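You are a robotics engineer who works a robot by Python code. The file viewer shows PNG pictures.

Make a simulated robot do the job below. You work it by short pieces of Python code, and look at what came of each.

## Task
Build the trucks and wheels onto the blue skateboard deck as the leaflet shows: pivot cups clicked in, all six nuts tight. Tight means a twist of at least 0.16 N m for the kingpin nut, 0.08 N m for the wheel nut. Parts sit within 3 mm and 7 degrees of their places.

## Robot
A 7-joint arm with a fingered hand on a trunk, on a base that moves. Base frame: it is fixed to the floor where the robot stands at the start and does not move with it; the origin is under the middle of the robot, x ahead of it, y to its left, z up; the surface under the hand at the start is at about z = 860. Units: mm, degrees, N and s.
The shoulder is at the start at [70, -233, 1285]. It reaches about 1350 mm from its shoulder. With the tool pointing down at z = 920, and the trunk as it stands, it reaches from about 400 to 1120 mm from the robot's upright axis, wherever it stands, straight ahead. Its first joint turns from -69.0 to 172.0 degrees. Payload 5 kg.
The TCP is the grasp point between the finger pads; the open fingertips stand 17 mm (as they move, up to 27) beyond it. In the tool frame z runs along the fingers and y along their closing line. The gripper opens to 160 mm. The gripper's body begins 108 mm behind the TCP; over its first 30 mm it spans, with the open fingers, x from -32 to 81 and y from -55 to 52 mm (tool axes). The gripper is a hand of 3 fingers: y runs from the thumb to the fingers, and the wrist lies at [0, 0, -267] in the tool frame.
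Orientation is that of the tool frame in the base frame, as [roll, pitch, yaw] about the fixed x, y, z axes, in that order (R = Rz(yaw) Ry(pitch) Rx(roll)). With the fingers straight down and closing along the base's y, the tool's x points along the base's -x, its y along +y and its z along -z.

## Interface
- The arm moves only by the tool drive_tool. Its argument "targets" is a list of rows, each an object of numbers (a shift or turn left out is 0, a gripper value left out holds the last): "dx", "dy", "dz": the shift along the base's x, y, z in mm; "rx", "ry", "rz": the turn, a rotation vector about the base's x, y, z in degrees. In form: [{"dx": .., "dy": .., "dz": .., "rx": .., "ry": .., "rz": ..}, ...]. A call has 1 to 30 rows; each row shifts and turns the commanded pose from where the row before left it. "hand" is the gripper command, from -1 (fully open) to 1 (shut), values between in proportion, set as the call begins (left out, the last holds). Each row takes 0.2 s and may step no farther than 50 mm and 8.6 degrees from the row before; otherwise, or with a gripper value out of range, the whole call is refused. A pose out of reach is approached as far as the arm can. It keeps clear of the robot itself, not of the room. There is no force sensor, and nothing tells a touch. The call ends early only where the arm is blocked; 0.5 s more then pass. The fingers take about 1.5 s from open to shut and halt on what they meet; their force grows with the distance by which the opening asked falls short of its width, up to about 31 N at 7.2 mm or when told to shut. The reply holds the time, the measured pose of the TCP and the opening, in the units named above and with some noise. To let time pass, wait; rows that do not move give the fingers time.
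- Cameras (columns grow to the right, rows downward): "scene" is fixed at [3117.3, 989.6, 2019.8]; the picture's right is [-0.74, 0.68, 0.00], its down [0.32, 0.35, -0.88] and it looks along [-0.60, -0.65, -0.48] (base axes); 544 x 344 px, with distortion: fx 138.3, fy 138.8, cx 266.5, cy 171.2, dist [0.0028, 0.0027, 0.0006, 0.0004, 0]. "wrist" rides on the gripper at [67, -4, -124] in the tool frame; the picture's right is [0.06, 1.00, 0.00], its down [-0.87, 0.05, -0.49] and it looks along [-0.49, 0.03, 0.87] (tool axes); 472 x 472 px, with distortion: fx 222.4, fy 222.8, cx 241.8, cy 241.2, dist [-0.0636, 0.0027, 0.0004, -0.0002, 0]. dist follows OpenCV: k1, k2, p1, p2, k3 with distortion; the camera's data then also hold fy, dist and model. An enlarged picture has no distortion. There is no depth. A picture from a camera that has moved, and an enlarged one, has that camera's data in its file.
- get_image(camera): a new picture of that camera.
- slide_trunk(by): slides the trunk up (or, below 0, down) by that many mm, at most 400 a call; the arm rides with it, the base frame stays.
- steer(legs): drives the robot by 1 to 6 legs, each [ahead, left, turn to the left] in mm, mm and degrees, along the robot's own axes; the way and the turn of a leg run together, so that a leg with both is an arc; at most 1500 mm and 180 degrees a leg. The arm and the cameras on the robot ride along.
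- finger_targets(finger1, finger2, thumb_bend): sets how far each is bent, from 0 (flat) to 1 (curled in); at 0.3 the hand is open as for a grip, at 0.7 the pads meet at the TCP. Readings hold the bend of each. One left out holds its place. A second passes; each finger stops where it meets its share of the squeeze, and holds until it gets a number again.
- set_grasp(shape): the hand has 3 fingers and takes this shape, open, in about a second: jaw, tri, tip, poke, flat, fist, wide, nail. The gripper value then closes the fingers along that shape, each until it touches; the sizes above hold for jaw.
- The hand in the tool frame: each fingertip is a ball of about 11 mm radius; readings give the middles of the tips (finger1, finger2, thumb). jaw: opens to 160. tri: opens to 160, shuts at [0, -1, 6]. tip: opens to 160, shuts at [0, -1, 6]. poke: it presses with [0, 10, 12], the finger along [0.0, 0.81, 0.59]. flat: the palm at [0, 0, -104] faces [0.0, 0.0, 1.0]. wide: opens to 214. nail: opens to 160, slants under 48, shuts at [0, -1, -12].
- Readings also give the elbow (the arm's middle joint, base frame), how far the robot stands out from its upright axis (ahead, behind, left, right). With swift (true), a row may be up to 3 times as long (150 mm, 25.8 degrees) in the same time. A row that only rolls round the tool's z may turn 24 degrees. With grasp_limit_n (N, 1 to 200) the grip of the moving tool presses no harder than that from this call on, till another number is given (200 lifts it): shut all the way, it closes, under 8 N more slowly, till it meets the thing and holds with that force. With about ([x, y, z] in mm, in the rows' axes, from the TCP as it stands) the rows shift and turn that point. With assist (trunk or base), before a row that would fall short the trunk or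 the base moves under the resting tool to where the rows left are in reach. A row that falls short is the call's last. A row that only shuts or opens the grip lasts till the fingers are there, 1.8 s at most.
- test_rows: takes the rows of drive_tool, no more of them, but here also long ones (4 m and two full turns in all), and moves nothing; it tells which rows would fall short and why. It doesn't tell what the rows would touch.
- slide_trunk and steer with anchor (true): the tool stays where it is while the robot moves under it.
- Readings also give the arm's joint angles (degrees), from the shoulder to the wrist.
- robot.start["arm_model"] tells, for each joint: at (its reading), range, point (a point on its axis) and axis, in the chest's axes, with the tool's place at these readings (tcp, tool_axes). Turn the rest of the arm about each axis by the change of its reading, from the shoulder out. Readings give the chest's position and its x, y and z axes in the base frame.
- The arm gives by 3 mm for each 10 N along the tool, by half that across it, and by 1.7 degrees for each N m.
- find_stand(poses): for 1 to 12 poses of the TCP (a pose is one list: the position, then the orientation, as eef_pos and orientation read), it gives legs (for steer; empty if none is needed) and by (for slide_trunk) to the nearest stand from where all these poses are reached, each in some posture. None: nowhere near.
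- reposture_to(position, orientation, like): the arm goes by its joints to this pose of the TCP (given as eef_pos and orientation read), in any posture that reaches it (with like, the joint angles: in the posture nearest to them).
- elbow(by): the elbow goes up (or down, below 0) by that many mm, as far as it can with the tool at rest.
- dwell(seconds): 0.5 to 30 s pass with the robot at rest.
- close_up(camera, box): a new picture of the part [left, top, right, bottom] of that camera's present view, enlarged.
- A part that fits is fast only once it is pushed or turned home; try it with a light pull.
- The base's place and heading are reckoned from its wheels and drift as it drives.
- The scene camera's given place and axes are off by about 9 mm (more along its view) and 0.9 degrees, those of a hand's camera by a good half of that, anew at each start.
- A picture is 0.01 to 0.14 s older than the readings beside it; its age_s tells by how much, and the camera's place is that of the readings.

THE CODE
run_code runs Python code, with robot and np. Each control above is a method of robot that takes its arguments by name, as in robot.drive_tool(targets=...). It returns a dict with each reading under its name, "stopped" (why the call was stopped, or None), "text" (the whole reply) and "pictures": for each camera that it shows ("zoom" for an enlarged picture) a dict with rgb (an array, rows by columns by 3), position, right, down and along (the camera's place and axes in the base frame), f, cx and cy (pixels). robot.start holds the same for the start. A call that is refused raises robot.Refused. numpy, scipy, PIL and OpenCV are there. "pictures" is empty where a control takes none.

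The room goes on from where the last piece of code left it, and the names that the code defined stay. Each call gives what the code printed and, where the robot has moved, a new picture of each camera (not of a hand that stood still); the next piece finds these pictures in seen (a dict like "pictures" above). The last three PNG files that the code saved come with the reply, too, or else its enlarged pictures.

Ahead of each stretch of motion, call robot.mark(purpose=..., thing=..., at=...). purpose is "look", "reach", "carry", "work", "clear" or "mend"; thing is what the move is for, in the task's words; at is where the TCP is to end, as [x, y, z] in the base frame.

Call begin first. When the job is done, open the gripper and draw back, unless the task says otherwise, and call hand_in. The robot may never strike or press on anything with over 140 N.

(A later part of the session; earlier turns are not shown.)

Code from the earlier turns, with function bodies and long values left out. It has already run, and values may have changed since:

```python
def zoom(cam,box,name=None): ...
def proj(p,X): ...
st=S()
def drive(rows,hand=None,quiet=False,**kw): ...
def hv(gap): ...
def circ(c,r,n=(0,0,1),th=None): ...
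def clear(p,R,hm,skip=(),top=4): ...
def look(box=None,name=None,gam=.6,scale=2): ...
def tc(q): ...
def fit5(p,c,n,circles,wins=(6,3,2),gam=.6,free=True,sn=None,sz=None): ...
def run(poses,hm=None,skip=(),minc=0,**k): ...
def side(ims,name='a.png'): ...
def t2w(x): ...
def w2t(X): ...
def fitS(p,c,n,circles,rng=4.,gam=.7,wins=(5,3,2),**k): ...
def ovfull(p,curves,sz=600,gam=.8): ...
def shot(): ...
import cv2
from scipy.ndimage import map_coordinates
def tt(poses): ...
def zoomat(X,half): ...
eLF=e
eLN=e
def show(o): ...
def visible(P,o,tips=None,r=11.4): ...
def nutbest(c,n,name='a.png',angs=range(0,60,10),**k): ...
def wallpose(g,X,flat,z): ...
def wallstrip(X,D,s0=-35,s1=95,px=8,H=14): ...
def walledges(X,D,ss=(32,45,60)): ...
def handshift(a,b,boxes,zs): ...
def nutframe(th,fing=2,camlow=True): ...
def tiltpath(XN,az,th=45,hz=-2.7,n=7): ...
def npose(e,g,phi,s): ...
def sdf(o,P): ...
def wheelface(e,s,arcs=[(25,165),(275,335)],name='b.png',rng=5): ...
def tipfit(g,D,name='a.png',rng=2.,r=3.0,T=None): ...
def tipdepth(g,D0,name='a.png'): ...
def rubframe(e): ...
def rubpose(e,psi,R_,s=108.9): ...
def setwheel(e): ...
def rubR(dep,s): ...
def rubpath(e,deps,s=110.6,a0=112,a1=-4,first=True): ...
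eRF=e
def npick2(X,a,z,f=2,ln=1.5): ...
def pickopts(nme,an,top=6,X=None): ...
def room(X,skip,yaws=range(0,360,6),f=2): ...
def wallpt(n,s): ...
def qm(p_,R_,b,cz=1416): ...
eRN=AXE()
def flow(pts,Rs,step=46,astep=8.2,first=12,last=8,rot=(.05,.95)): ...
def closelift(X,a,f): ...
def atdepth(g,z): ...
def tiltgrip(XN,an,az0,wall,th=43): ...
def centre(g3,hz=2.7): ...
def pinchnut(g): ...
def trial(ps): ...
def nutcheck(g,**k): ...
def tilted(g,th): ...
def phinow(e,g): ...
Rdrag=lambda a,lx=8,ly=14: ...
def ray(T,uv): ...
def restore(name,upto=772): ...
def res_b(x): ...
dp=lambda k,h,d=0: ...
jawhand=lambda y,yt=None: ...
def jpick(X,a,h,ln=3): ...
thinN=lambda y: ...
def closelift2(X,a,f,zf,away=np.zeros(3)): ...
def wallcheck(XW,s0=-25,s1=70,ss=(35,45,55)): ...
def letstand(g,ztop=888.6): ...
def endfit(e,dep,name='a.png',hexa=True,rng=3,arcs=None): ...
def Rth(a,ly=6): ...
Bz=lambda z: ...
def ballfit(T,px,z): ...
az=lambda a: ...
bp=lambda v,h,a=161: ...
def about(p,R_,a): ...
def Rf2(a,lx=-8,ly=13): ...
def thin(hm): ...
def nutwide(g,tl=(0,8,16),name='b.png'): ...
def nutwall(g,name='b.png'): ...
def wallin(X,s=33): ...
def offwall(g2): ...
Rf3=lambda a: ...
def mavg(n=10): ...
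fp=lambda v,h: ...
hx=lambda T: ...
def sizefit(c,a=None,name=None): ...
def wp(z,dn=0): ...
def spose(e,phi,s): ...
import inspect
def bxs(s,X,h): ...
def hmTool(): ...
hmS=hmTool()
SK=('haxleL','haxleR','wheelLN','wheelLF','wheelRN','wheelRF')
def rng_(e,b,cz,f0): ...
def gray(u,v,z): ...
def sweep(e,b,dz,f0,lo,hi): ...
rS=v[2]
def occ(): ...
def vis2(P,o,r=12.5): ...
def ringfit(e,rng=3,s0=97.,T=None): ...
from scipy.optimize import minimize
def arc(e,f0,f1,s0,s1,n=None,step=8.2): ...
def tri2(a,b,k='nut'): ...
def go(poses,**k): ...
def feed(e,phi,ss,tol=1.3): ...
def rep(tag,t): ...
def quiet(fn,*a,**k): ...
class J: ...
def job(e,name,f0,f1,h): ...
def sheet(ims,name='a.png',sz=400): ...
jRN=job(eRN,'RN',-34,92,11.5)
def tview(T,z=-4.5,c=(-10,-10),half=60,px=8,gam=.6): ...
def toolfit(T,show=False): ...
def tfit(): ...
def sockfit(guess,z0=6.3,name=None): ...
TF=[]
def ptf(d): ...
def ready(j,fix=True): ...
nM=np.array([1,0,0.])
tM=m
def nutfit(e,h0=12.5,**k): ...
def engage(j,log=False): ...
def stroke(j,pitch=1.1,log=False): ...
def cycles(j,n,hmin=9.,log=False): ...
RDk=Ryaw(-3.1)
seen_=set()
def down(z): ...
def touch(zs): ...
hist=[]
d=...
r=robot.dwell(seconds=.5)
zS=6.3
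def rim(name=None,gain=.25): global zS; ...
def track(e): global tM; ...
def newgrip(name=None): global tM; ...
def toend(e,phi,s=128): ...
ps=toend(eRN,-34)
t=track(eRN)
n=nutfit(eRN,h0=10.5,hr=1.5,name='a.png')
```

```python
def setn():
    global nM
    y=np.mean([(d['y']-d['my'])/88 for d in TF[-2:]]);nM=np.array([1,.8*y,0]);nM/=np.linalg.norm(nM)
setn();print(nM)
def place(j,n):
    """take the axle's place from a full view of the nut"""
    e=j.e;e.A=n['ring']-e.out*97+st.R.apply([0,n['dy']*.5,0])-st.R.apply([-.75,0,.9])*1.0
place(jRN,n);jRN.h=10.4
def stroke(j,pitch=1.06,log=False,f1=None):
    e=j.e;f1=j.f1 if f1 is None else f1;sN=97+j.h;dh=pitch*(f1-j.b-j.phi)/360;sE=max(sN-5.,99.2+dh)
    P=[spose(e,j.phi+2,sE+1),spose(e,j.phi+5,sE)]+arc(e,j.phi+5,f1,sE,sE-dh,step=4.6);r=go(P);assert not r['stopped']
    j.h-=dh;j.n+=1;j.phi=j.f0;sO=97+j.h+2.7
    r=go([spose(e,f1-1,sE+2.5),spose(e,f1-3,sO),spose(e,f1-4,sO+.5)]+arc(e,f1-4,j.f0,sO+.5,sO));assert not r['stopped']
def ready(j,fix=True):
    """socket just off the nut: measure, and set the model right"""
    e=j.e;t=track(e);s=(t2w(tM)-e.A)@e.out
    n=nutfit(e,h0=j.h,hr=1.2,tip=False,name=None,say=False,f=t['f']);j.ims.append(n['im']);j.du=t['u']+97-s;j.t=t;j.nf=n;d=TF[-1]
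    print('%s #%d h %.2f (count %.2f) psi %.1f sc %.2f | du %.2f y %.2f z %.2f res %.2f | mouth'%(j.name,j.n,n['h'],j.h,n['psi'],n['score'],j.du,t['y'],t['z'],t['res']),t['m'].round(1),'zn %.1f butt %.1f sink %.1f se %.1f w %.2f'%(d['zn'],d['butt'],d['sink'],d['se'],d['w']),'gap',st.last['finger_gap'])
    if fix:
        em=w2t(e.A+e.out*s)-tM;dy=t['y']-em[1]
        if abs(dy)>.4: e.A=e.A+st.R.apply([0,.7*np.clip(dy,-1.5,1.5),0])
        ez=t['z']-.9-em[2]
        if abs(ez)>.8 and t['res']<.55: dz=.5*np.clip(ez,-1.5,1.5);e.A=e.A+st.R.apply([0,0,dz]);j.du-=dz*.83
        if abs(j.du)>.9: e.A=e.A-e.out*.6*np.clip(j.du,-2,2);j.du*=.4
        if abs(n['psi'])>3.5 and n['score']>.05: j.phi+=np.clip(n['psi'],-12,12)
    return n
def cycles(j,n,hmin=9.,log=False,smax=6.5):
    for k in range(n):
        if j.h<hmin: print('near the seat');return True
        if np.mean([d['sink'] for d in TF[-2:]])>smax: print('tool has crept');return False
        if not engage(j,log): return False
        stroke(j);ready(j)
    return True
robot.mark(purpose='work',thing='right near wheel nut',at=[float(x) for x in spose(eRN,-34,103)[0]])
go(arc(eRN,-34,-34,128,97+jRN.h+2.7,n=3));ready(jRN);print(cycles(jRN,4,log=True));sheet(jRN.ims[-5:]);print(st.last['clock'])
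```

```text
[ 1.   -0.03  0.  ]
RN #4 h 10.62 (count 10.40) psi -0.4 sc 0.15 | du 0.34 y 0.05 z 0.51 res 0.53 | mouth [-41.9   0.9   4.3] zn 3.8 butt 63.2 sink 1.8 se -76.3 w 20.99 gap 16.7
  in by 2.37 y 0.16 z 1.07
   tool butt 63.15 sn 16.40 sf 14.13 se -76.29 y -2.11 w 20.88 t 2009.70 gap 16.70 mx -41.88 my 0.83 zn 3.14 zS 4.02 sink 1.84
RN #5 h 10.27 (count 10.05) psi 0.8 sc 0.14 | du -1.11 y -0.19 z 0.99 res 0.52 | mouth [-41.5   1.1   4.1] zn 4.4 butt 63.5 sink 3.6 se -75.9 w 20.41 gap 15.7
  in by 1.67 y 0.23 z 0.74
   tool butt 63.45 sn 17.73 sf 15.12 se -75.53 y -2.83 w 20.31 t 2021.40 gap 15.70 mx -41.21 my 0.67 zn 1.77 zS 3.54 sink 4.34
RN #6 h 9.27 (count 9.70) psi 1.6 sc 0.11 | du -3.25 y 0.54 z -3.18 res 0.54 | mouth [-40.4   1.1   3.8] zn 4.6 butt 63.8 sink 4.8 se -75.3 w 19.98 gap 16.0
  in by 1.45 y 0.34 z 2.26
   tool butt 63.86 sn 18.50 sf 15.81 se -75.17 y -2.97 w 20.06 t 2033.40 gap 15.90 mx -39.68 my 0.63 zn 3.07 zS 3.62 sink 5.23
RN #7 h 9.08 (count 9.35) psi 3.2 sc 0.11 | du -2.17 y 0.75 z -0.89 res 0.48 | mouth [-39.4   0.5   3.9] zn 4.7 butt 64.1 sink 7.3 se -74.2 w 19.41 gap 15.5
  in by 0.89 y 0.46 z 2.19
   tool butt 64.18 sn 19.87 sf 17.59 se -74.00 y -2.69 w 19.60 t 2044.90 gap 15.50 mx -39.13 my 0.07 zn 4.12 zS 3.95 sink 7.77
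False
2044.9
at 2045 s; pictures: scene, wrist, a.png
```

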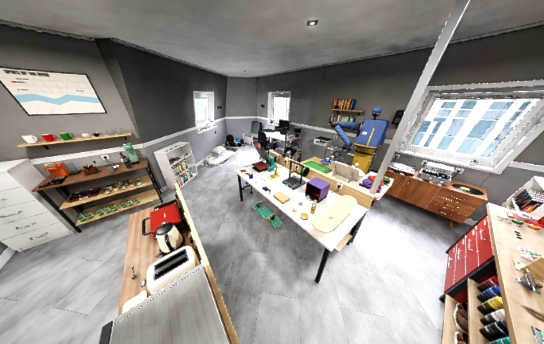

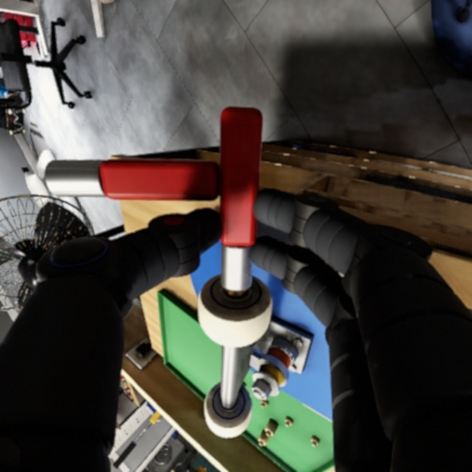

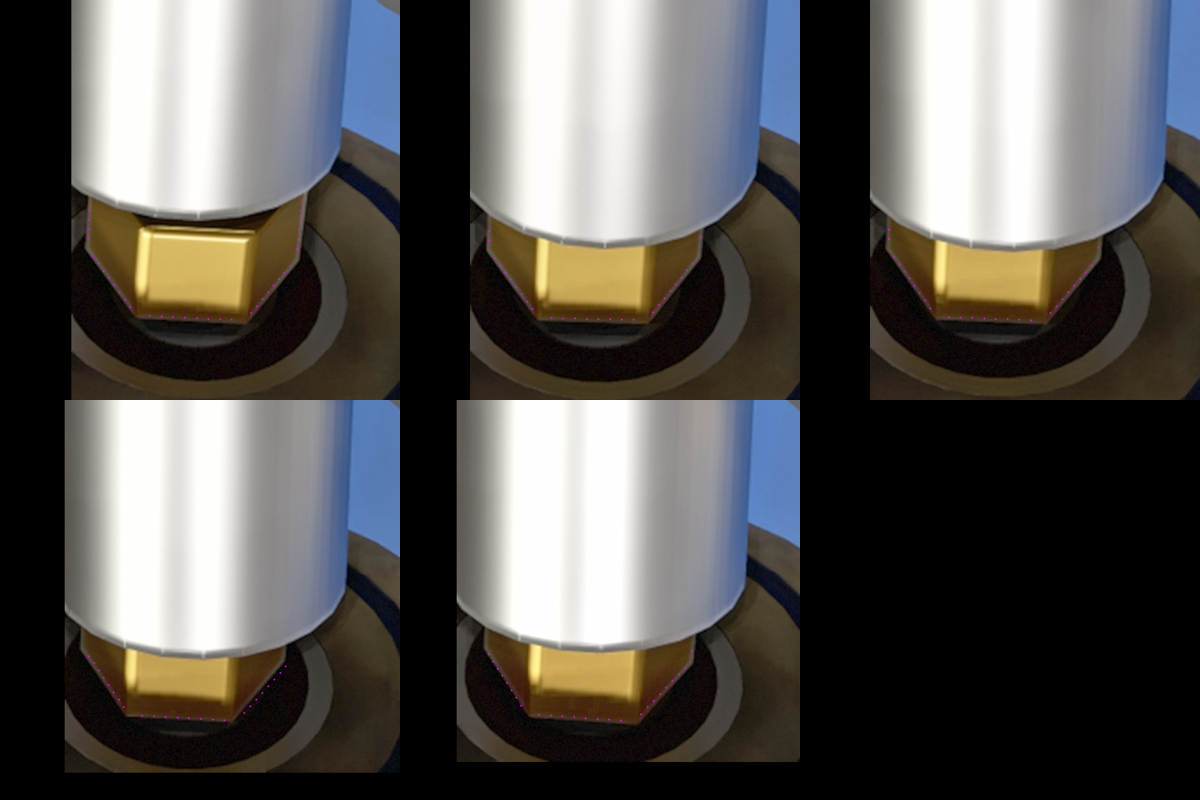

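```python
GD=np.array([618,290,948.])
def todeck(j,Rd):
    e=j.e;pa,Ra=spose(e,j.phi,124);ps=[spose(e,j.phi,max(112,(t2w(tM)-e.A)@e.out+3)),spose(e,j.phi,118),(pa,Ra)];p_s,R_s=st.p,st.R
    st.p,st.R=pa,Ra;mid=(pa+GD)/2;ps+=flow([pa+e.out*2+[0,0,45]+(GD-pa)*[0,.1,0],np.r_[(mid+e.out*45)[:2],1050],np.r_[(GD+e.out*25)[:2],1020],GD+[0,0,24]],[Rd],step=42,astep=6.5,first=10,rot=(.1,.8));st.p,st.R=p_s,R_s
    return ps
robot.mark(purpose='mend',thing='T-tool',at=[618,290,948.])
ps=todeck(jRN,RDk)+[(GD+[0,0,z],RDk) for z in(16,11,8,6)];run(ps,hmS,skip=('haxleR','wheelRN','deck'),minc=8)
drive([{}],hand=hv(36),quiet=True);r=robot.dwell(seconds=.5);st.last=r;look();d=tfit();ptf(d)
go([(st.p+[0,0,12],st.R)]);r=robot.set_grasp(shape='nail');st.last=r
dx=d['butt']-64.5;go([(st.p+st.R.apply([dx,(d['y']+1.2),0]),st.R)],hand=hv(35));r=robot.dwell(seconds=.6);st.last=r;print(r['finger_gap'],r['fingertips'])
down([957,948,941,937]);print(st.m-st.p)
for z in(934,932,930,928): down([z]);print(z,(st.m-st.p).round(1),st.last['fingertips']) ; 
tview(tc(zoom('wrist',[0,40,330,370])),z=-21,c=(10,-40),half=80,px=6).save('b.png')
```

```text
clear [(40.6, 'hmidR', 'tool', 0), (66.3, 'hbodyR', 'tool', 0), (67.0, 'cradle', 'tool', 18)] 19
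t 2049.1 cmd [618. 290. 954.] meas-cmd [ 3.51 -3.78  5.05] rot [-0.06  0.22 -1.14] gap 16.5 q [97, 31, -126, 113, -58, -7, 83] 
   tool butt 64.50 sn 19.48 sf 17.51 se -72.75 y -4.09 w 19.69
34.8 [[15.5, 27.6, -12.3], [-14.8, 25.9, -12.4], [-0.8, -33.2, -10.4]]
[ 2.69 -4.4   4.78]
934 [ 1.8 -3.4  4.3] [[15.0, 28.2, -12.3], [-14.9, 28.2, -12.2], [-0.2, -29.7, -13.3]]
932 [ 3.1 -4.2  4.7] [[15.0, 28.2, -12.3], [-14.9, 28.2, -12.2], [-0.2, -29.7, -13.3]]
930 [ 0.9 -3.   4. ] [[15.0, 28.2, -12.3], [-14.9, 28.2, -12.2], [-0.2, -29.7, -13.3]]
928 [ 2.4 -3.8  4.4] [[15.0, 28.2, -12.3], [-14.9, 28.2, -12.2], [-0.2, -29.7, -13.3]]
at 2058 s; pictures: scene, wrist, b.png
```

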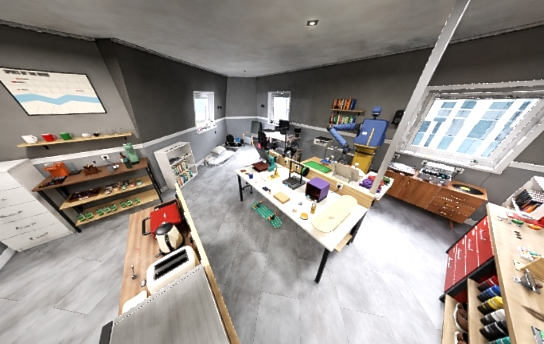

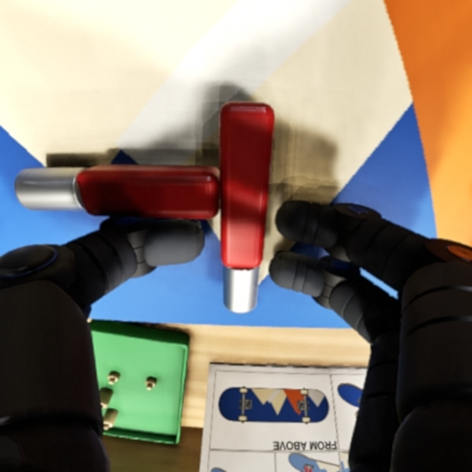

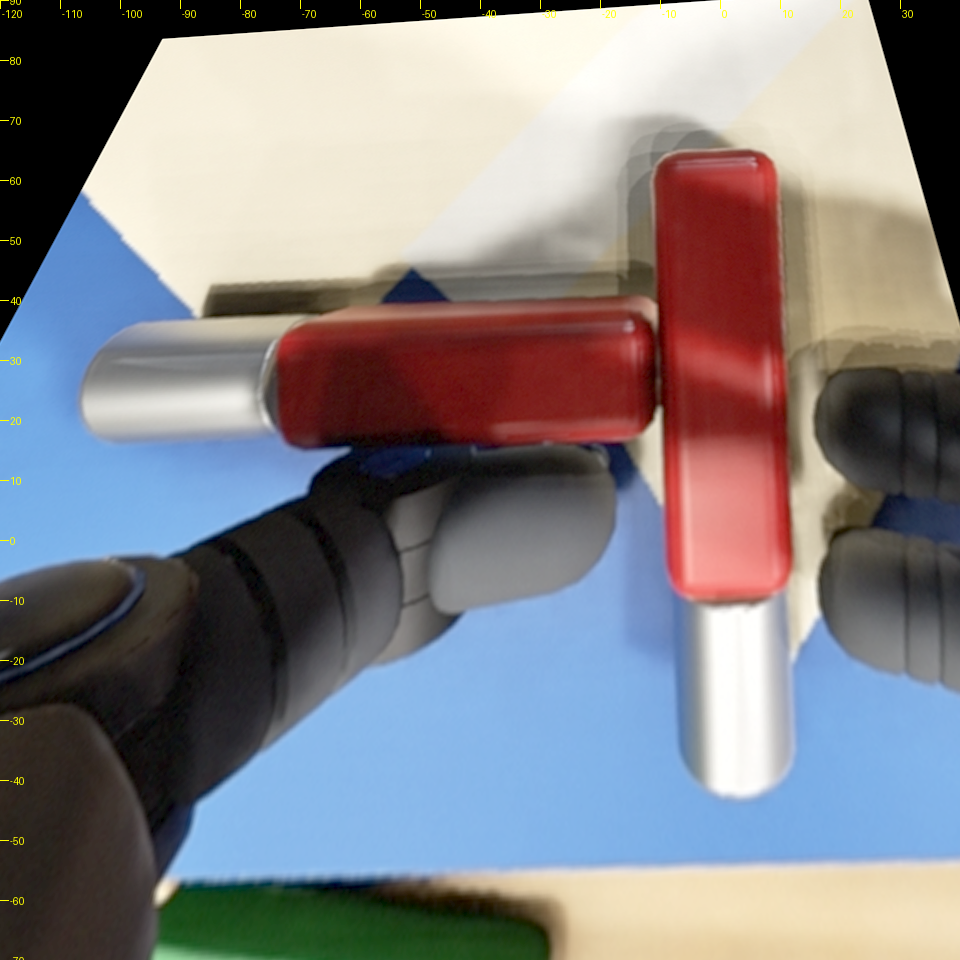

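```python
down([926]);print(st.m-st.p)
drive([{}],hand=1,grasp_limit_n=200,quiet=True);r=robot.dwell(seconds=.6);st.last=r;look();print(r['finger_gap'],r['fingertips'],st.m-st.p)
robot.mark(purpose='carry',thing='T-tool',at=[float(x) for x in spose(eRN,-34,104)[0]])
down([929,935,946,962]);print(st.last['finger_gap'],st.last['fingertips'])
def toolfit(T,zt=None):
    """red body of the T-tool on the plane of its top: butt x, stem edge x (near, far), stem end y, bar centre y and width"""
    zt=ZT if zt is None else zt
    px=5;xs=np.arange(-25,80,1/px);ys=np.arange(-90,20,1/px);X,Y=np.meshgrid(xs,ys,indexing='ij');uv=proj(T,np.c_[X.ravel(),Y.ravel(),np.full(X.size,zt)]).astype(np.float32).reshape(*X.shape,2)
    I=cv2.remap(T['rgb'],uv[...,0],uv[...,1],cv2.INTER_LINEAR).astype(float);F=np.clip((I[...,0]-np.maximum(I[...,1],I[...,2])-1.5*np.abs(I[...,1]-I[...,2]))/(I[...,0]+15),0,.22)
    def edge(prof,ax,lo,hi,sg):
        g=np.gradient(cv2.GaussianBlur(prof[:,None],(0,0),2)[:,0])*sg;m=(ax>lo)&(ax<hi);i=np.argmax(np.where(m,g,-9));w=np.clip(g[i-5:i+6],0,None)**2;return float((ax[i-5:i+6]*w).sum()/(w.sum()+1e-12))
    colx=lambda a,b:F[:,(ys>a)&(ys<b)].mean(1);rowy=lambda a,b:F[(xs>a)&(xs<b)].mean(0)
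    butt=edge(colx(-6,3),xs,55,78,-1);sn=edge(colx(-30,-18),xs,butt-53,butt-40,1);sf=edge(colx(-68,-56),xs,butt-54,butt-38,1);se=edge(rowy(butt-43,butt-33),ys,-87,-60,1)
    yb=(edge(rowy(butt-16,butt-6),ys,-18,-5,1),edge(rowy(butt-16,butt-6),ys,2,16,-1))
    return dict(butt=butt,sn=sn,sf=sf,se=se,y=(yb[0]+yb[1])/2,w=yb[1]-yb[0])
def tfit(): return toolfit(tc(zoom('wrist',[40,70,300,330])))
ZT=-22.;ptf(tfit())
tview(tc(zoom('wrist',[0,40,330,370])),z=ZT,c=(10,-40),half=80,px=6).save('a.png')
tview(zoomat(t2w([-15,0,-12]),45),z=ZT,c=(-15,0),half=40,px=10).save('b.png')
```

```text
[ 1.13 -4.14  5.19]
19.2 [[15.2, 18.3, -13.3], [-14.9, 18.8, -13.4], [-0.2, -21.9, -13.6]] [ 2.08 -4.55  5.27]
15.9 [[14.8, 17.5, -12.6], [-15.1, 17.0, -12.3], [0.2, -20.3, -14.7]]
   tool butt 65.05 sn 16.81 sf 16.24 se -78.96 y -2.79 w 21.53
at 2061 s; pictures: scene, wrist, a.png, b.png
```

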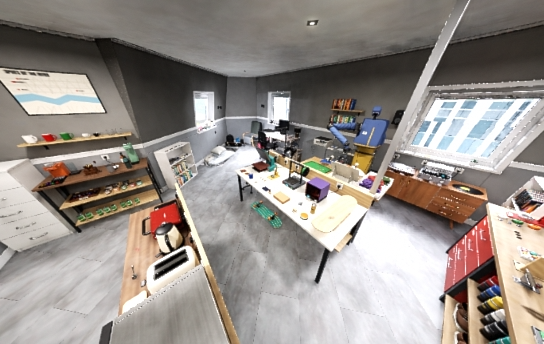

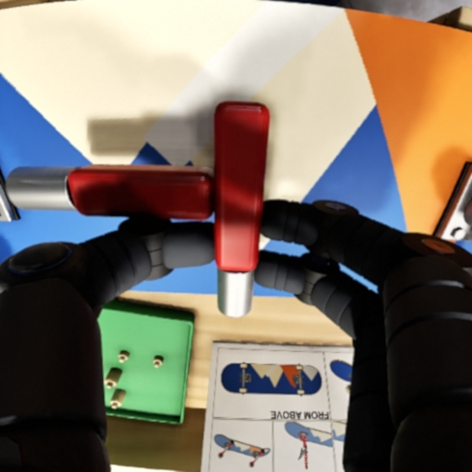

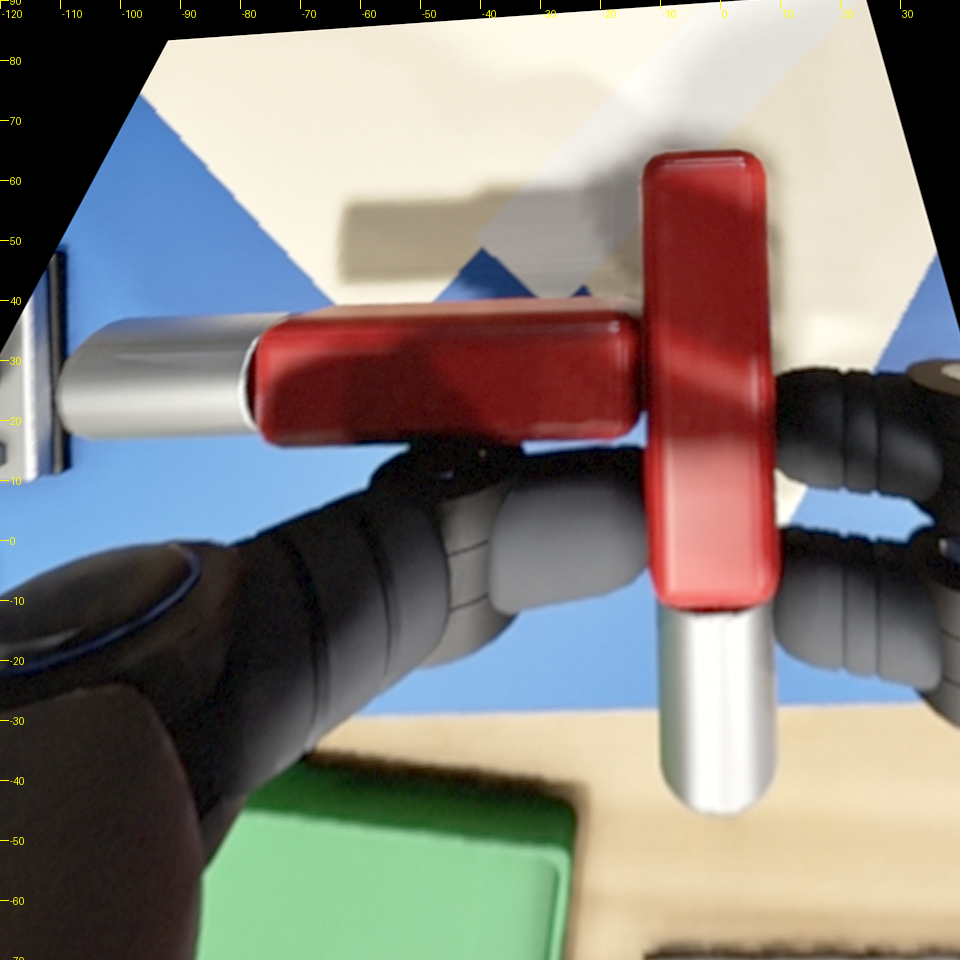

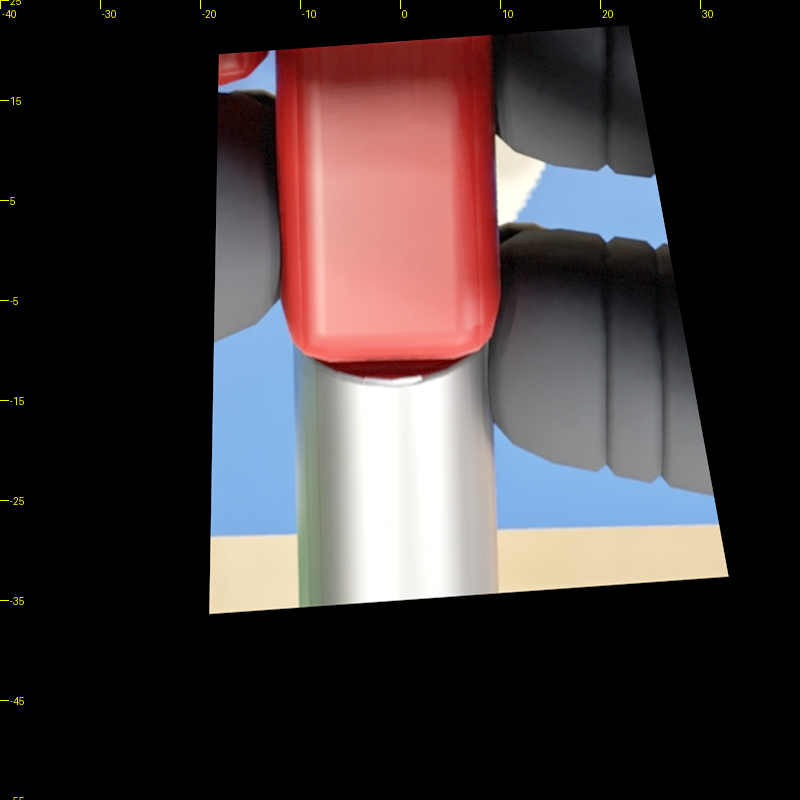

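```python
exec(inspect.getsource(sockfit).replace('t2w([guess[0]+14,-1,3])','t2w([guess[0]+14,-1,z0-3])'))
ZT=-28.;zS=-17.4;SINK0=[0.]
def rim(name=None,gain=.25):
    global zS
    d=tfit();g=tM[0]+(d['butt']-TF[-1]['butt']) if TF[-1].get('same',1) else d['butt']-104.8;v=sockfit([g,tM[1]],zS,name=name);zn=-124+(124+zS)*10.47/v[2];z1=zS+gain*np.clip(zn-zS,-4,4);k=(124+z1)/(124+zS);zS=z1
    m=np.array([67+(v[0]-67)*k,-4+(v[1]+4)*k,zS]);d.update(t=st.last['clock'],gap=st.last['finger_gap'],mx=m[0],my=m[1],zn=zn,zS=zS,sink=(d['sn']-d['butt']+46.3)/.51);TF.append(d);return m,v[2]
def hmTool():
    nm,H=thinN(19);P=[(x,-1,zS,10) for x in np.arange(-32,-10,5.)]+[(x,-1,zS,12) for x in np.arange(-2,57,6.)]+[(28,y,zS,11) for y in np.arange(-14,-100,-6.)]
    return (list(nm)+['tool']*len(P),np.vstack([H,np.array(P)]))
tM=np.array([-40,-.8,zS]);newgrip('b.png');setn();hmS=hmTool();print(tM,nM)
for e,nm_,F in((eRN,'RN',(-35,85,92,98)),(eLN,'LN',(85,92,98)),(eLF,'LF',(-100,-95,-85,-70)),(eRF,'RF',(-95,-87,-70,40,50))):
    print(nm_,[(f,)+clear(*spose(e,f,100),hmS,('haxleL','haxleR'),2)[0]+clear(*spose(e,f,100),hmS,SK,1)[0] for f in F])
print(tt([spose(eRN,-34,128)]+arc(eRN,-34,95,100,100)))
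ps=toend(eRN,-34);run(ps,hmS,skip=('haxleR',),minc=10)
t=track(eRN);ptf(TF[-1]);print(st.last['fingertips']);print('seen s %.2f y %.2f z %.2f res %.2f'%(t['u']+97,t['y'],t['z'],t['res']));n=nutfit(eRN,h0=9.5,hr=1.5,name='a.png',rng=5)
```

```text
tool butt 64.66 sn 19.50 sf 18.70 se -74.06 y -2.76 w 20.18 t 2061.40 gap 15.90 mx -40.24 my -0.18 zn -16.78 zS -16.91 sink 2.23
[-40.24  -0.18 -16.91] [ 1.   -0.02  0.  ]
RN [(-35, -1.0, 'wheelRN', 'tool', 27.1, 'deck', 'f21'), (85, -1.0, 'wheelRN', 'tool', 26.3, 'tailR0', 'palm'), (92, -1.0, 'wheelRN', 'tool', 18.3, 'tailR0', 'palm'), (98, -1.0, 'wheelRN', 'tool', 13.9, 'tailR0', 'palm')]
LN [(85, 1.3, 'wheelLN', 'tool', 18.3, 'deck', 'palm'), (92, 1.3, 'wheelLN', 'tool', 9.6, 'deck', 'palm'), (98, 1.3, 'wheelLN', 'tool', 3.4, 'deck', 'wrist')]
LF [(-100, 1.1, 'brackL', 'f20', 1.1, 'brackL', 'f20'), (-95, 1.0, 'brackL', 'f20', 1.0, 'brackL', 'f20'), (-85, 0.8, 'brackL', 'f20', 0.8, 'brackL', 'f20'), (-70, 1.0, 'brackL', 'f20', 1.0, 'brackL', 'f20')]
RF [(-95, 1.4, 'wheelRF', 'tool', 1.7, 'tailR0', 'f20'), (-87, 1.4, 'wheelRF', 'tool', 1.7, 'tailR0', 'f20'), (-70, 1.4, 'wheelRF', 'tool', 2.5, 'tailR0', 'f20'), (40, 1.4, 'wheelRF', 'tool', 32.9, 'deck', 'th1'), (50, 1.4, 'wheelRF', 'tool', 21.9, 'wallN', 'tool')]
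every row is in reach
fingertips at the last pose, as now bent (base frame): [[436.0, 76.0, 1011.0], [466.0, 76.0, 1010.0], [449.0, 78.0, 974.0]]
clear [(27.0, 'wheelRN', 'tool', 11), (32.6, 'deck', 'th2', 0), (63.4, 'hmidR', 'tool', 11)] 12
t 2064.4 cmd [419.36  69.94 974.09] meas-cmd [ 2.17 -2.55  5.29] rot [-0.17 -0.64 -0.82] gap 15.8 q [100, 22, -146, 132, -76, -15, 112] 
   tool butt 64.91 sn 19.74 sf 18.37 se -73.72 y -2.37 w 20.20 t 2064.40 gap 15.80 mx -40.29 my -0.16 zn -17.43 zS -17.04 sink 2.21
[[14.6, 17.4, -11.3], [-15.1, 17.0, -12.3], [0.2, -20.3, -14.7]]
seen s 128.25 y -0.10 z 1.44 res 0.49
ring res 0.52 | nut face 9.67 over ring, dy 0.24, psi 3.0, score 0.106 tip 14.05 | gap 23.37 off y,z [-0.34  1.4 ]
at 2064 s; pictures: scene, wrist, b.png, a.png
```

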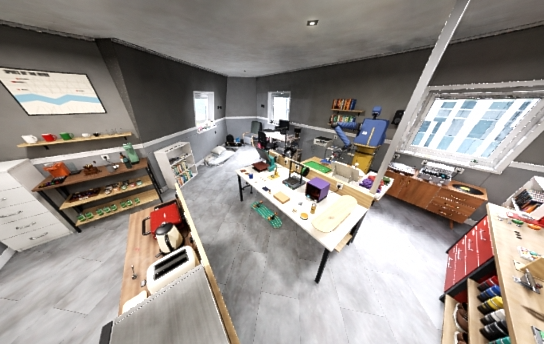

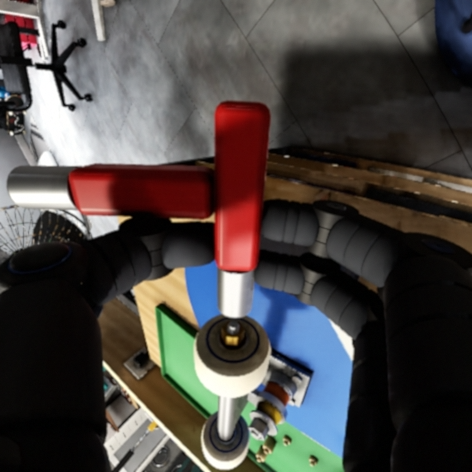

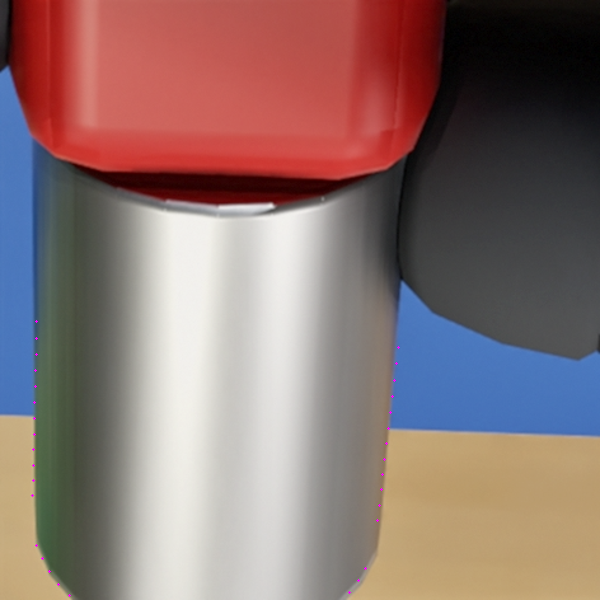

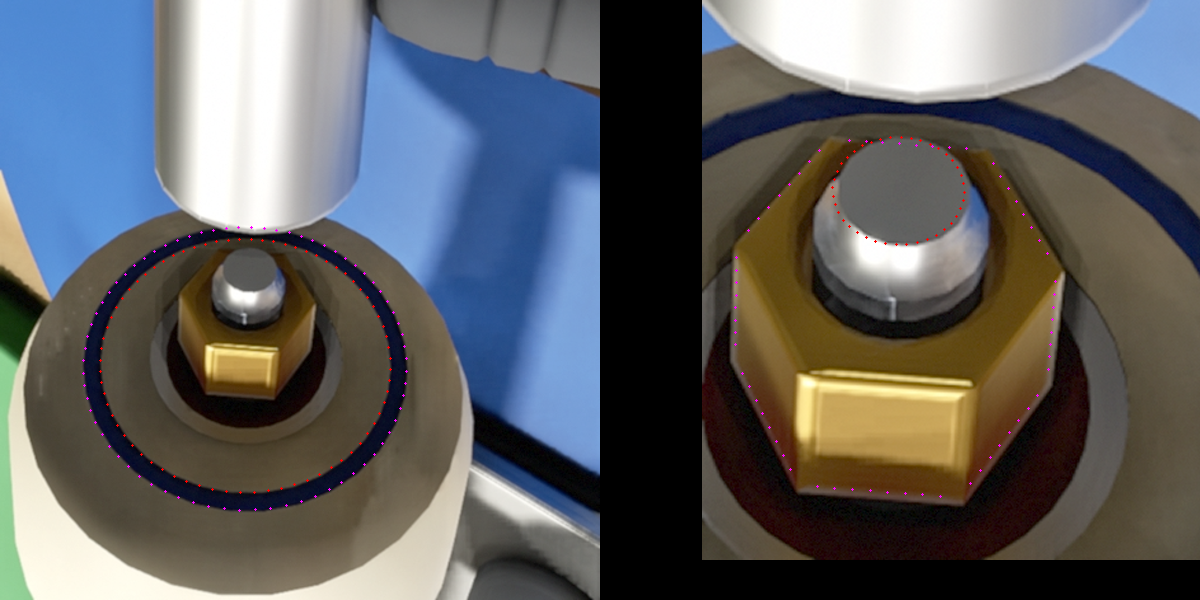

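```python
def sockfit(guess,z0=6.3,name=None):
    T=zoomat(t2w([guess[0]+5,-1,z0-3]),30);o=np.array(T['position']);G=cv2.GaussianBlur((T['rgb']/255.)**.6,(0,0),1.3)
    def model(x,y,r=rS):
        n=nM;c=np.array([x,y,z0]);w=o-c;w-=n*(w@n);L=np.linalg.norm(w);w/=L;u=np.cross(n,w);al=np.arccos(r/L);P=[];Q=[]
        for sg in(-1,1):
            for k in np.linspace(1.5,15,12): r_=w*np.cos(al)+sg*u*np.sin(al);P.append(c+n*k+r*r_);Q.append(P[-1]+r_*.1)
        for t in np.radians(np.linspace(-70,70,24)): r_=w*np.cos(t)+u*np.sin(t);P.append(c+r*r_);Q.append(c+r*r_-n*.1)
        a=proj(T,np.array(P));N=proj(T,np.array(Q))-a;return a,N/np.linalg.norm(N,axis=1)[:,None]
    sm=lambda q:np.array([map_coordinates(G[:,:,j],q[:,::-1].T,order=1,mode='nearest') for j in range(3)])
    def S(v,part=slice(None)):
        a,N=model(*v);a=a[part];N=N[part];return -np.mean(np.linalg.norm(sm(a+2*N)-sm(a-2*N),axis=0)**.6)
    y=min(np.arange(guess[1]-1.5,guess[1]+1.5,.1),key=lambda y:S((guess[0],y),slice(0,24)));x=min(np.arange(guess[0]-2,guess[0]+2,.1),key=lambda x:S((x,y),slice(24,None)))
    v=minimize(S,[x,y,rS],method='Nelder-Mead',options=dict(initial_simplex=np.array([x,y,rS])+np.vstack([np.zeros(3),np.eye(3)*.12]),xatol=.02,fatol=1e-4)).x
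    if name: ovfull(T,[model(*v)[0]],600,.8).save(name)
    return v
def ringfit(e,rng=3,s0=97.,T=None):
    """wheel's outer rings in the tool frame, seen past the socket"""
    d=st.R.inv().apply(e.out);T=T or zoomat(e.A+e.out*(s0+1),44+rng);o=np.array(T['position']);c0=w2t(e.A+e.out*s0);v0=(c0-o)/((c0-o)@d)
    def arcs_(c):
        th=np.linspace(0,2*np.pi,72,endpoint=False);P=circ(c,17.5,d,th);m=vis2(P,o,13.5)
        for k in np.arange(0,14.1,2): m&=visible(P,o,[c+d*k],r=7.5 if k<11 else 5)
        uv=proj(T,P)-proj(T,c);an=np.degrees(np.arctan2(uv[:,1],uv[:,0]));return [((a-3.2)%360,(a+3.2)%360) for a in an[m]]
    cs=lambda A_:[(18.45,0,A_,1),(16.55,0,A_,-1)]
    A_=arcs_(c0);f=min((fitS(T,c0+k*v0,d,cs(A_),rng=rng,free=False,sz=30,wins=(6,3,2,1.5)) for k in(-3,0,3)),key=lambda f:f['res'])
    A_=arcs_(f['c']);f=fit5(T,f['c'],d,cs(A_),free=False,sz=30,wins=(4,3,2));f['T']=T;f['d']=d;f['o']=o;f['cs']=cs(A_);return f
rim('b.png');f=ringfit(eRN,4);g=fit5(f['T'],f['c'],f['d'],f['cs'],free=True,wins=(5,3,2));print('fixed',f['res'],t2w(f['c']),'free',g['res'],t2w(g['c']),st.R.apply(g['n']),eRN.out)
side([ovfull(f['T'],f['curves'],700,.7),ovfull(f['T'],g['curves'],700,.7)],'a.png')
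```

```text
fixed 0.5558483866084406 [492.02  74.2  987.54] free 0.13692937914206466 [492.14  74.13 987.4 ] [-1.    0.08  0.01] [-1.    0.05  0.01]
at 2064 s; pictures: b.png, a.png
```

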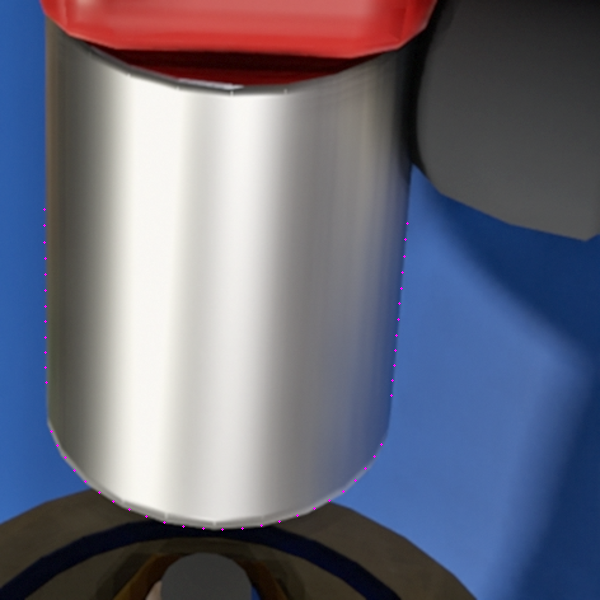

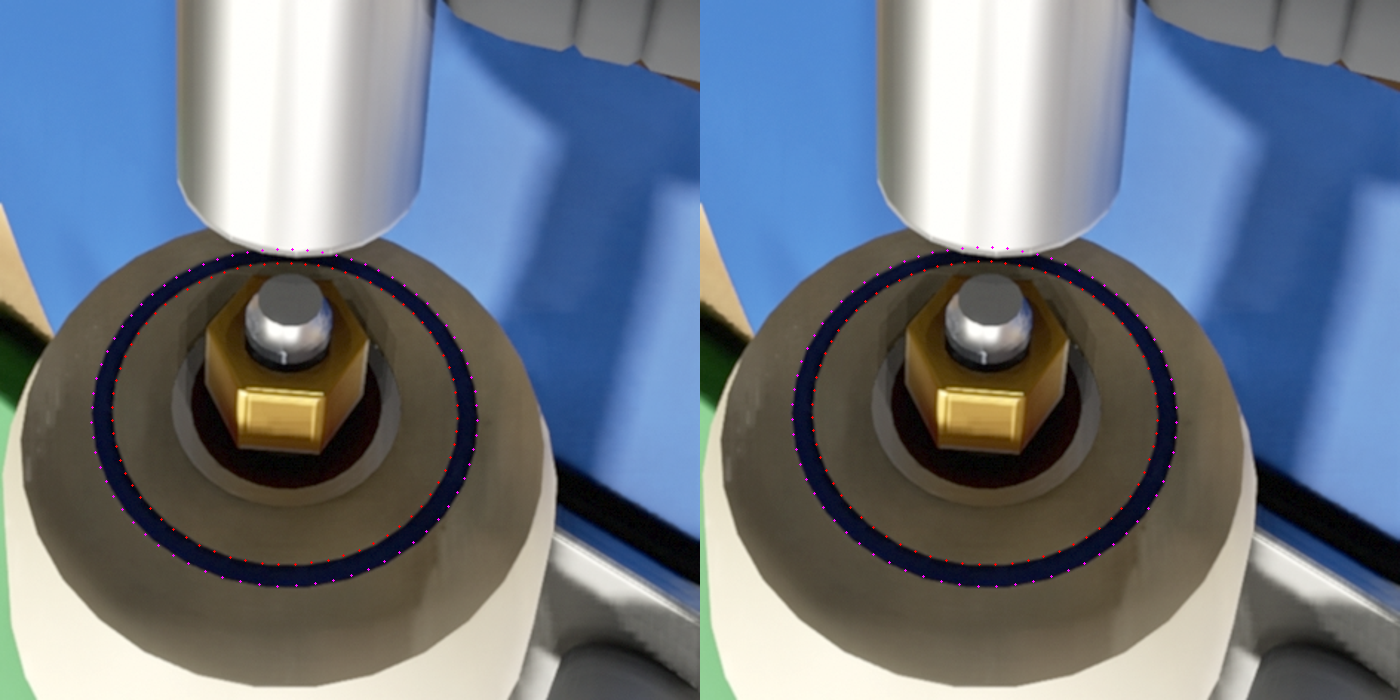

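```python
ZREF=[.9]
def ringc(f): return f['c']+1.2*(f['c']-f['o'])/np.linalg.norm(f['c']-f['o'])
def setaxis(e,rng=4,gain=1.):
    f=ringfit(e,rng);g=fit5(f['T'],f['c'],f['d'],f['cs'],free=True,wins=(5,3,2));g['o']=f['o'];n=st.R.apply(g['n']);n*=np.sign(n@e.out);o0=e.out.copy();n=e.out+gain*(n-e.out);e.out=n/np.linalg.norm(n)
    c=ringc(g);v=(c-f['o'])/(c-f['o'])[2];X=t2w(c-v*ZREF[0]);print('axis',o0.round(3),'->',e.out.round(3),'ring moved',(X-(e.A+o0*97)).round(1),'res %.2f'%g['res']);e.A=X-97*e.out
def offs(j,phi):
    if not getattr(j,'tab',None): return np.zeros(3)
    F=sorted(j.tab);return np.r_[0,[np.interp(phi,F,[j.tab[f][k] for f in F]) for k in(0,1)]]
def jp(j,phi,s,o=None):
    p,R=spose(j.e,phi,s);return (p+R.apply(offs(j,phi) if o is None else np.r_[0,o]),R)
def lateral(e):
    """the wheel against the socket's rest place in the hand: sideways, height (by size), apparent distance"""
    f=ringfit(e,3);f2=fit5(f['T'],f['c'],f['d'],f['cs'],free=True,sn=1.,wins=(3,2));f2['o']=o=f['o'];c=ringc(f2);X=o+(c-o)*(zS+ZREF[0]-o[2])/(c-o)[2];u=(tM-X)@nM-ZREF[0]*(o[0]-X[0])/(X[2]-o[2])
    return dict(y=(c-tM+nM*((tM-c)@nM))[1],z=c[2]-zS-ZREF[0],u=u,res=f2['res'],f=f)
def careful(j,phi,f1,step=12,lim=6.,s=None,se0=None):
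    """turn on in steps, keeping the hand centred on the wheel, till the tool twists in the grip by lim degrees"""
    e=j.e;s=s or 97+max(j.h-5,3.);o=offs(j,phi)[1:].copy();tw=0;tab={}
    while phi<f1-.5:
        d_=min(f1-phi,step if tw<1.3 else max(3.,min(7,1.3*(lim-tw))));o=o+(offs(j,phi+d_)-offs(j,phi))[1:];n=int(np.ceil(d_/4.5));r=go([jp(j,phi+d_*k/n,s,o) for k in range(1,n+1)]);assert not r['stopped'];phi+=d_
        L=lateral(e);d=tfit();v=sockfit([tM[0],tM[1]],zS);tw=(se0-(d['se']-d['y']))/.8;lag=(st.mR*st.R.inv()).as_rotvec(degrees=True)@e.out
        print('phi %4.0f twist %5.1f lag %5.2f | ring y %5.2f z %5.2f s %.1f res %.2f | mouth dx %5.2f dy %5.2f | sn-butt %.1f gap %.1f off'%(phi,tw,lag,L['y'],L['z'],L['u']+97,L['res'],v[0]-tM[0],v[1]-tM[1],d['sn']-d['butt'],st.last['finger_gap']),o.round(1))
        j.cur=(phi,s,o.copy(),tw)
        if tw>=lim: return True
        if L['res']<.45 and tw<2: ee=np.array([L['y'],L['z']]);o=o+.6*np.clip(ee,-1.5,1.5)*(abs(ee)>[.3,.5])
        tab[phi]=o.copy()
    j.tab2=tab;return False
setaxis(eRN);jRN.phi=-31;jRN.h=9.35;jRN.tab=None;sN=97+jRN.h
robot.mark(purpose='work',thing='right near wheel nut',at=[float(x) for x in spose(eRN,-31,101.5)[0]])
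go([jp(jRN,-34+3*k,128-(128-sN-3)*k) for k in(.4,.75,.92,1)]);tM,_=rim();L=lateral(eRN);print({k:round(v,2) for k,v in L.items() if k!='f'},tM)
eRN.A=eRN.A+st.R.apply([0,L['y'],L['z']*.7])*.8;d=tfit();se0=d['se']-d['y']
for s in(sN+.5,sN-2.3,sN-5):
    go([jp(jRN,-31,s)]);L=lateral(eRN);v=sockfit([tM[0],tM[1]],zS);print('s %.1f seen %.1f y %.2f z %.2f res %.2f mouth'%(s,L['u']+97,L['y'],L['z'],L['res']),(v[:2]-tM[:2]).round(2))
    assert L['u']+97-s<2.2
done=careful(jRN,-31,92,se0=se0);print(done)
```

```text
axis [-1.    0.06  0.01] -> [-1.    0.08  0.01] ring moved [ 0.8 -0.3 -0.3] res 0.14
{'y': np.float64(-0.47), 'z': np.float64(1.68), 'u': np.float64(10.79), 'res': 0.16} [-39.99  -0.01 -17.31]
s 106.8 seen 106.3 y 0.61 z 0.24 res 0.19 mouth [-0.11  0.03]
s 104.0 seen 104.8 y 0.21 z -0.33 res 0.19 mouth [-0.14 -0.01]
s 101.3 seen 101.9 y 0.11 z 0.18 res 0.25 mouth [-0.01 -0.01]
phi  -19 twist  -0.4 lag -0.16 | ring y -0.03 z -0.58 s 101.9 res 0.20 | mouth dx -0.68 dy -0.01 | sn-butt -46.1 gap 16.1 off [0. 0.]
phi   -7 twist  -0.8 lag -0.07 | ring y -0.32 z -0.36 s 102.3 res 0.21 | mouth dx -0.36 dy -0.39 | sn-butt -46.1 gap 15.6 off [ 0.  -0.3]
phi    5 twist  -2.1 lag -0.18 | ring y -0.58 z -1.22 s 102.5 res 0.19 | mouth dx -0.94 dy -0.49 | sn-butt -45.7 gap 15.6 off [-0.2 -0.3]
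phi   17 twist  -2.1 lag -0.23 | ring y -0.59 z -0.30 s 102.1 res 0.21 | mouth dx -0.13 dy -0.43 | sn-butt -45.8 gap 15.5 off [-0.5 -1.1]
phi   29 twist  -2.0 lag  0.06 | ring y -0.39 z  0.00 s 101.2 res 0.21 | mouth dx  0.13 dy -0.27 | sn-butt -46.4 gap 15.5 off [-0.9 -1.1]
phi   41 twist  -2.3 lag  0.08 | ring y -0.33 z -0.76 s 102.5 res 0.23 | mouth dx -0.26 dy -0.15 | sn-butt -45.8 gap 15.5 off [-1.1 -1.1]
phi   53 twist  -2.5 lag -0.08 | ring y  0.06 z -0.81 s 102.0 res 0.23 | mouth dx -0.36 dy  0.25 | sn-butt -46.0 gap 15.5 off [-1.3 -1.5]
phi   65 twist   2.2 lag -0.34 | ring y -0.50 z -0.81 s 101.7 res 0.22 | mouth dx -0.25 dy -0.14 | sn-butt -45.6 gap 15.6 off [-1.3 -2. ]
phi   70 twist  -2.5 lag -0.17 | ring y -0.10 z  0.52 s 102.9 res 0.23 | mouth dx -0.31 dy  0.38 | sn-butt -45.8 gap 15.6 off [-1.3 -2. ]
phi   82 twist  -4.1 lag  0.14 | ring y  0.09 z  0.12 s 102.7 res 0.31 | mouth dx -0.54 dy  0.56 | sn-butt -46.3 gap 15.6 off [-1.3 -1.7]
phi   92 twist  -3.0 lag  0.12 | ring y  0.22 z  0.33 s 102.4 res 0.29 | mouth dx -0.23 dy  0.68 | sn-butt -45.3 gap 15.6 off [-1.3 -1.7]
False
at 2078 s; pictures: scene, wrist, 7030_zoom.png, 7031_zoom.png, 7033_zoom.png
```

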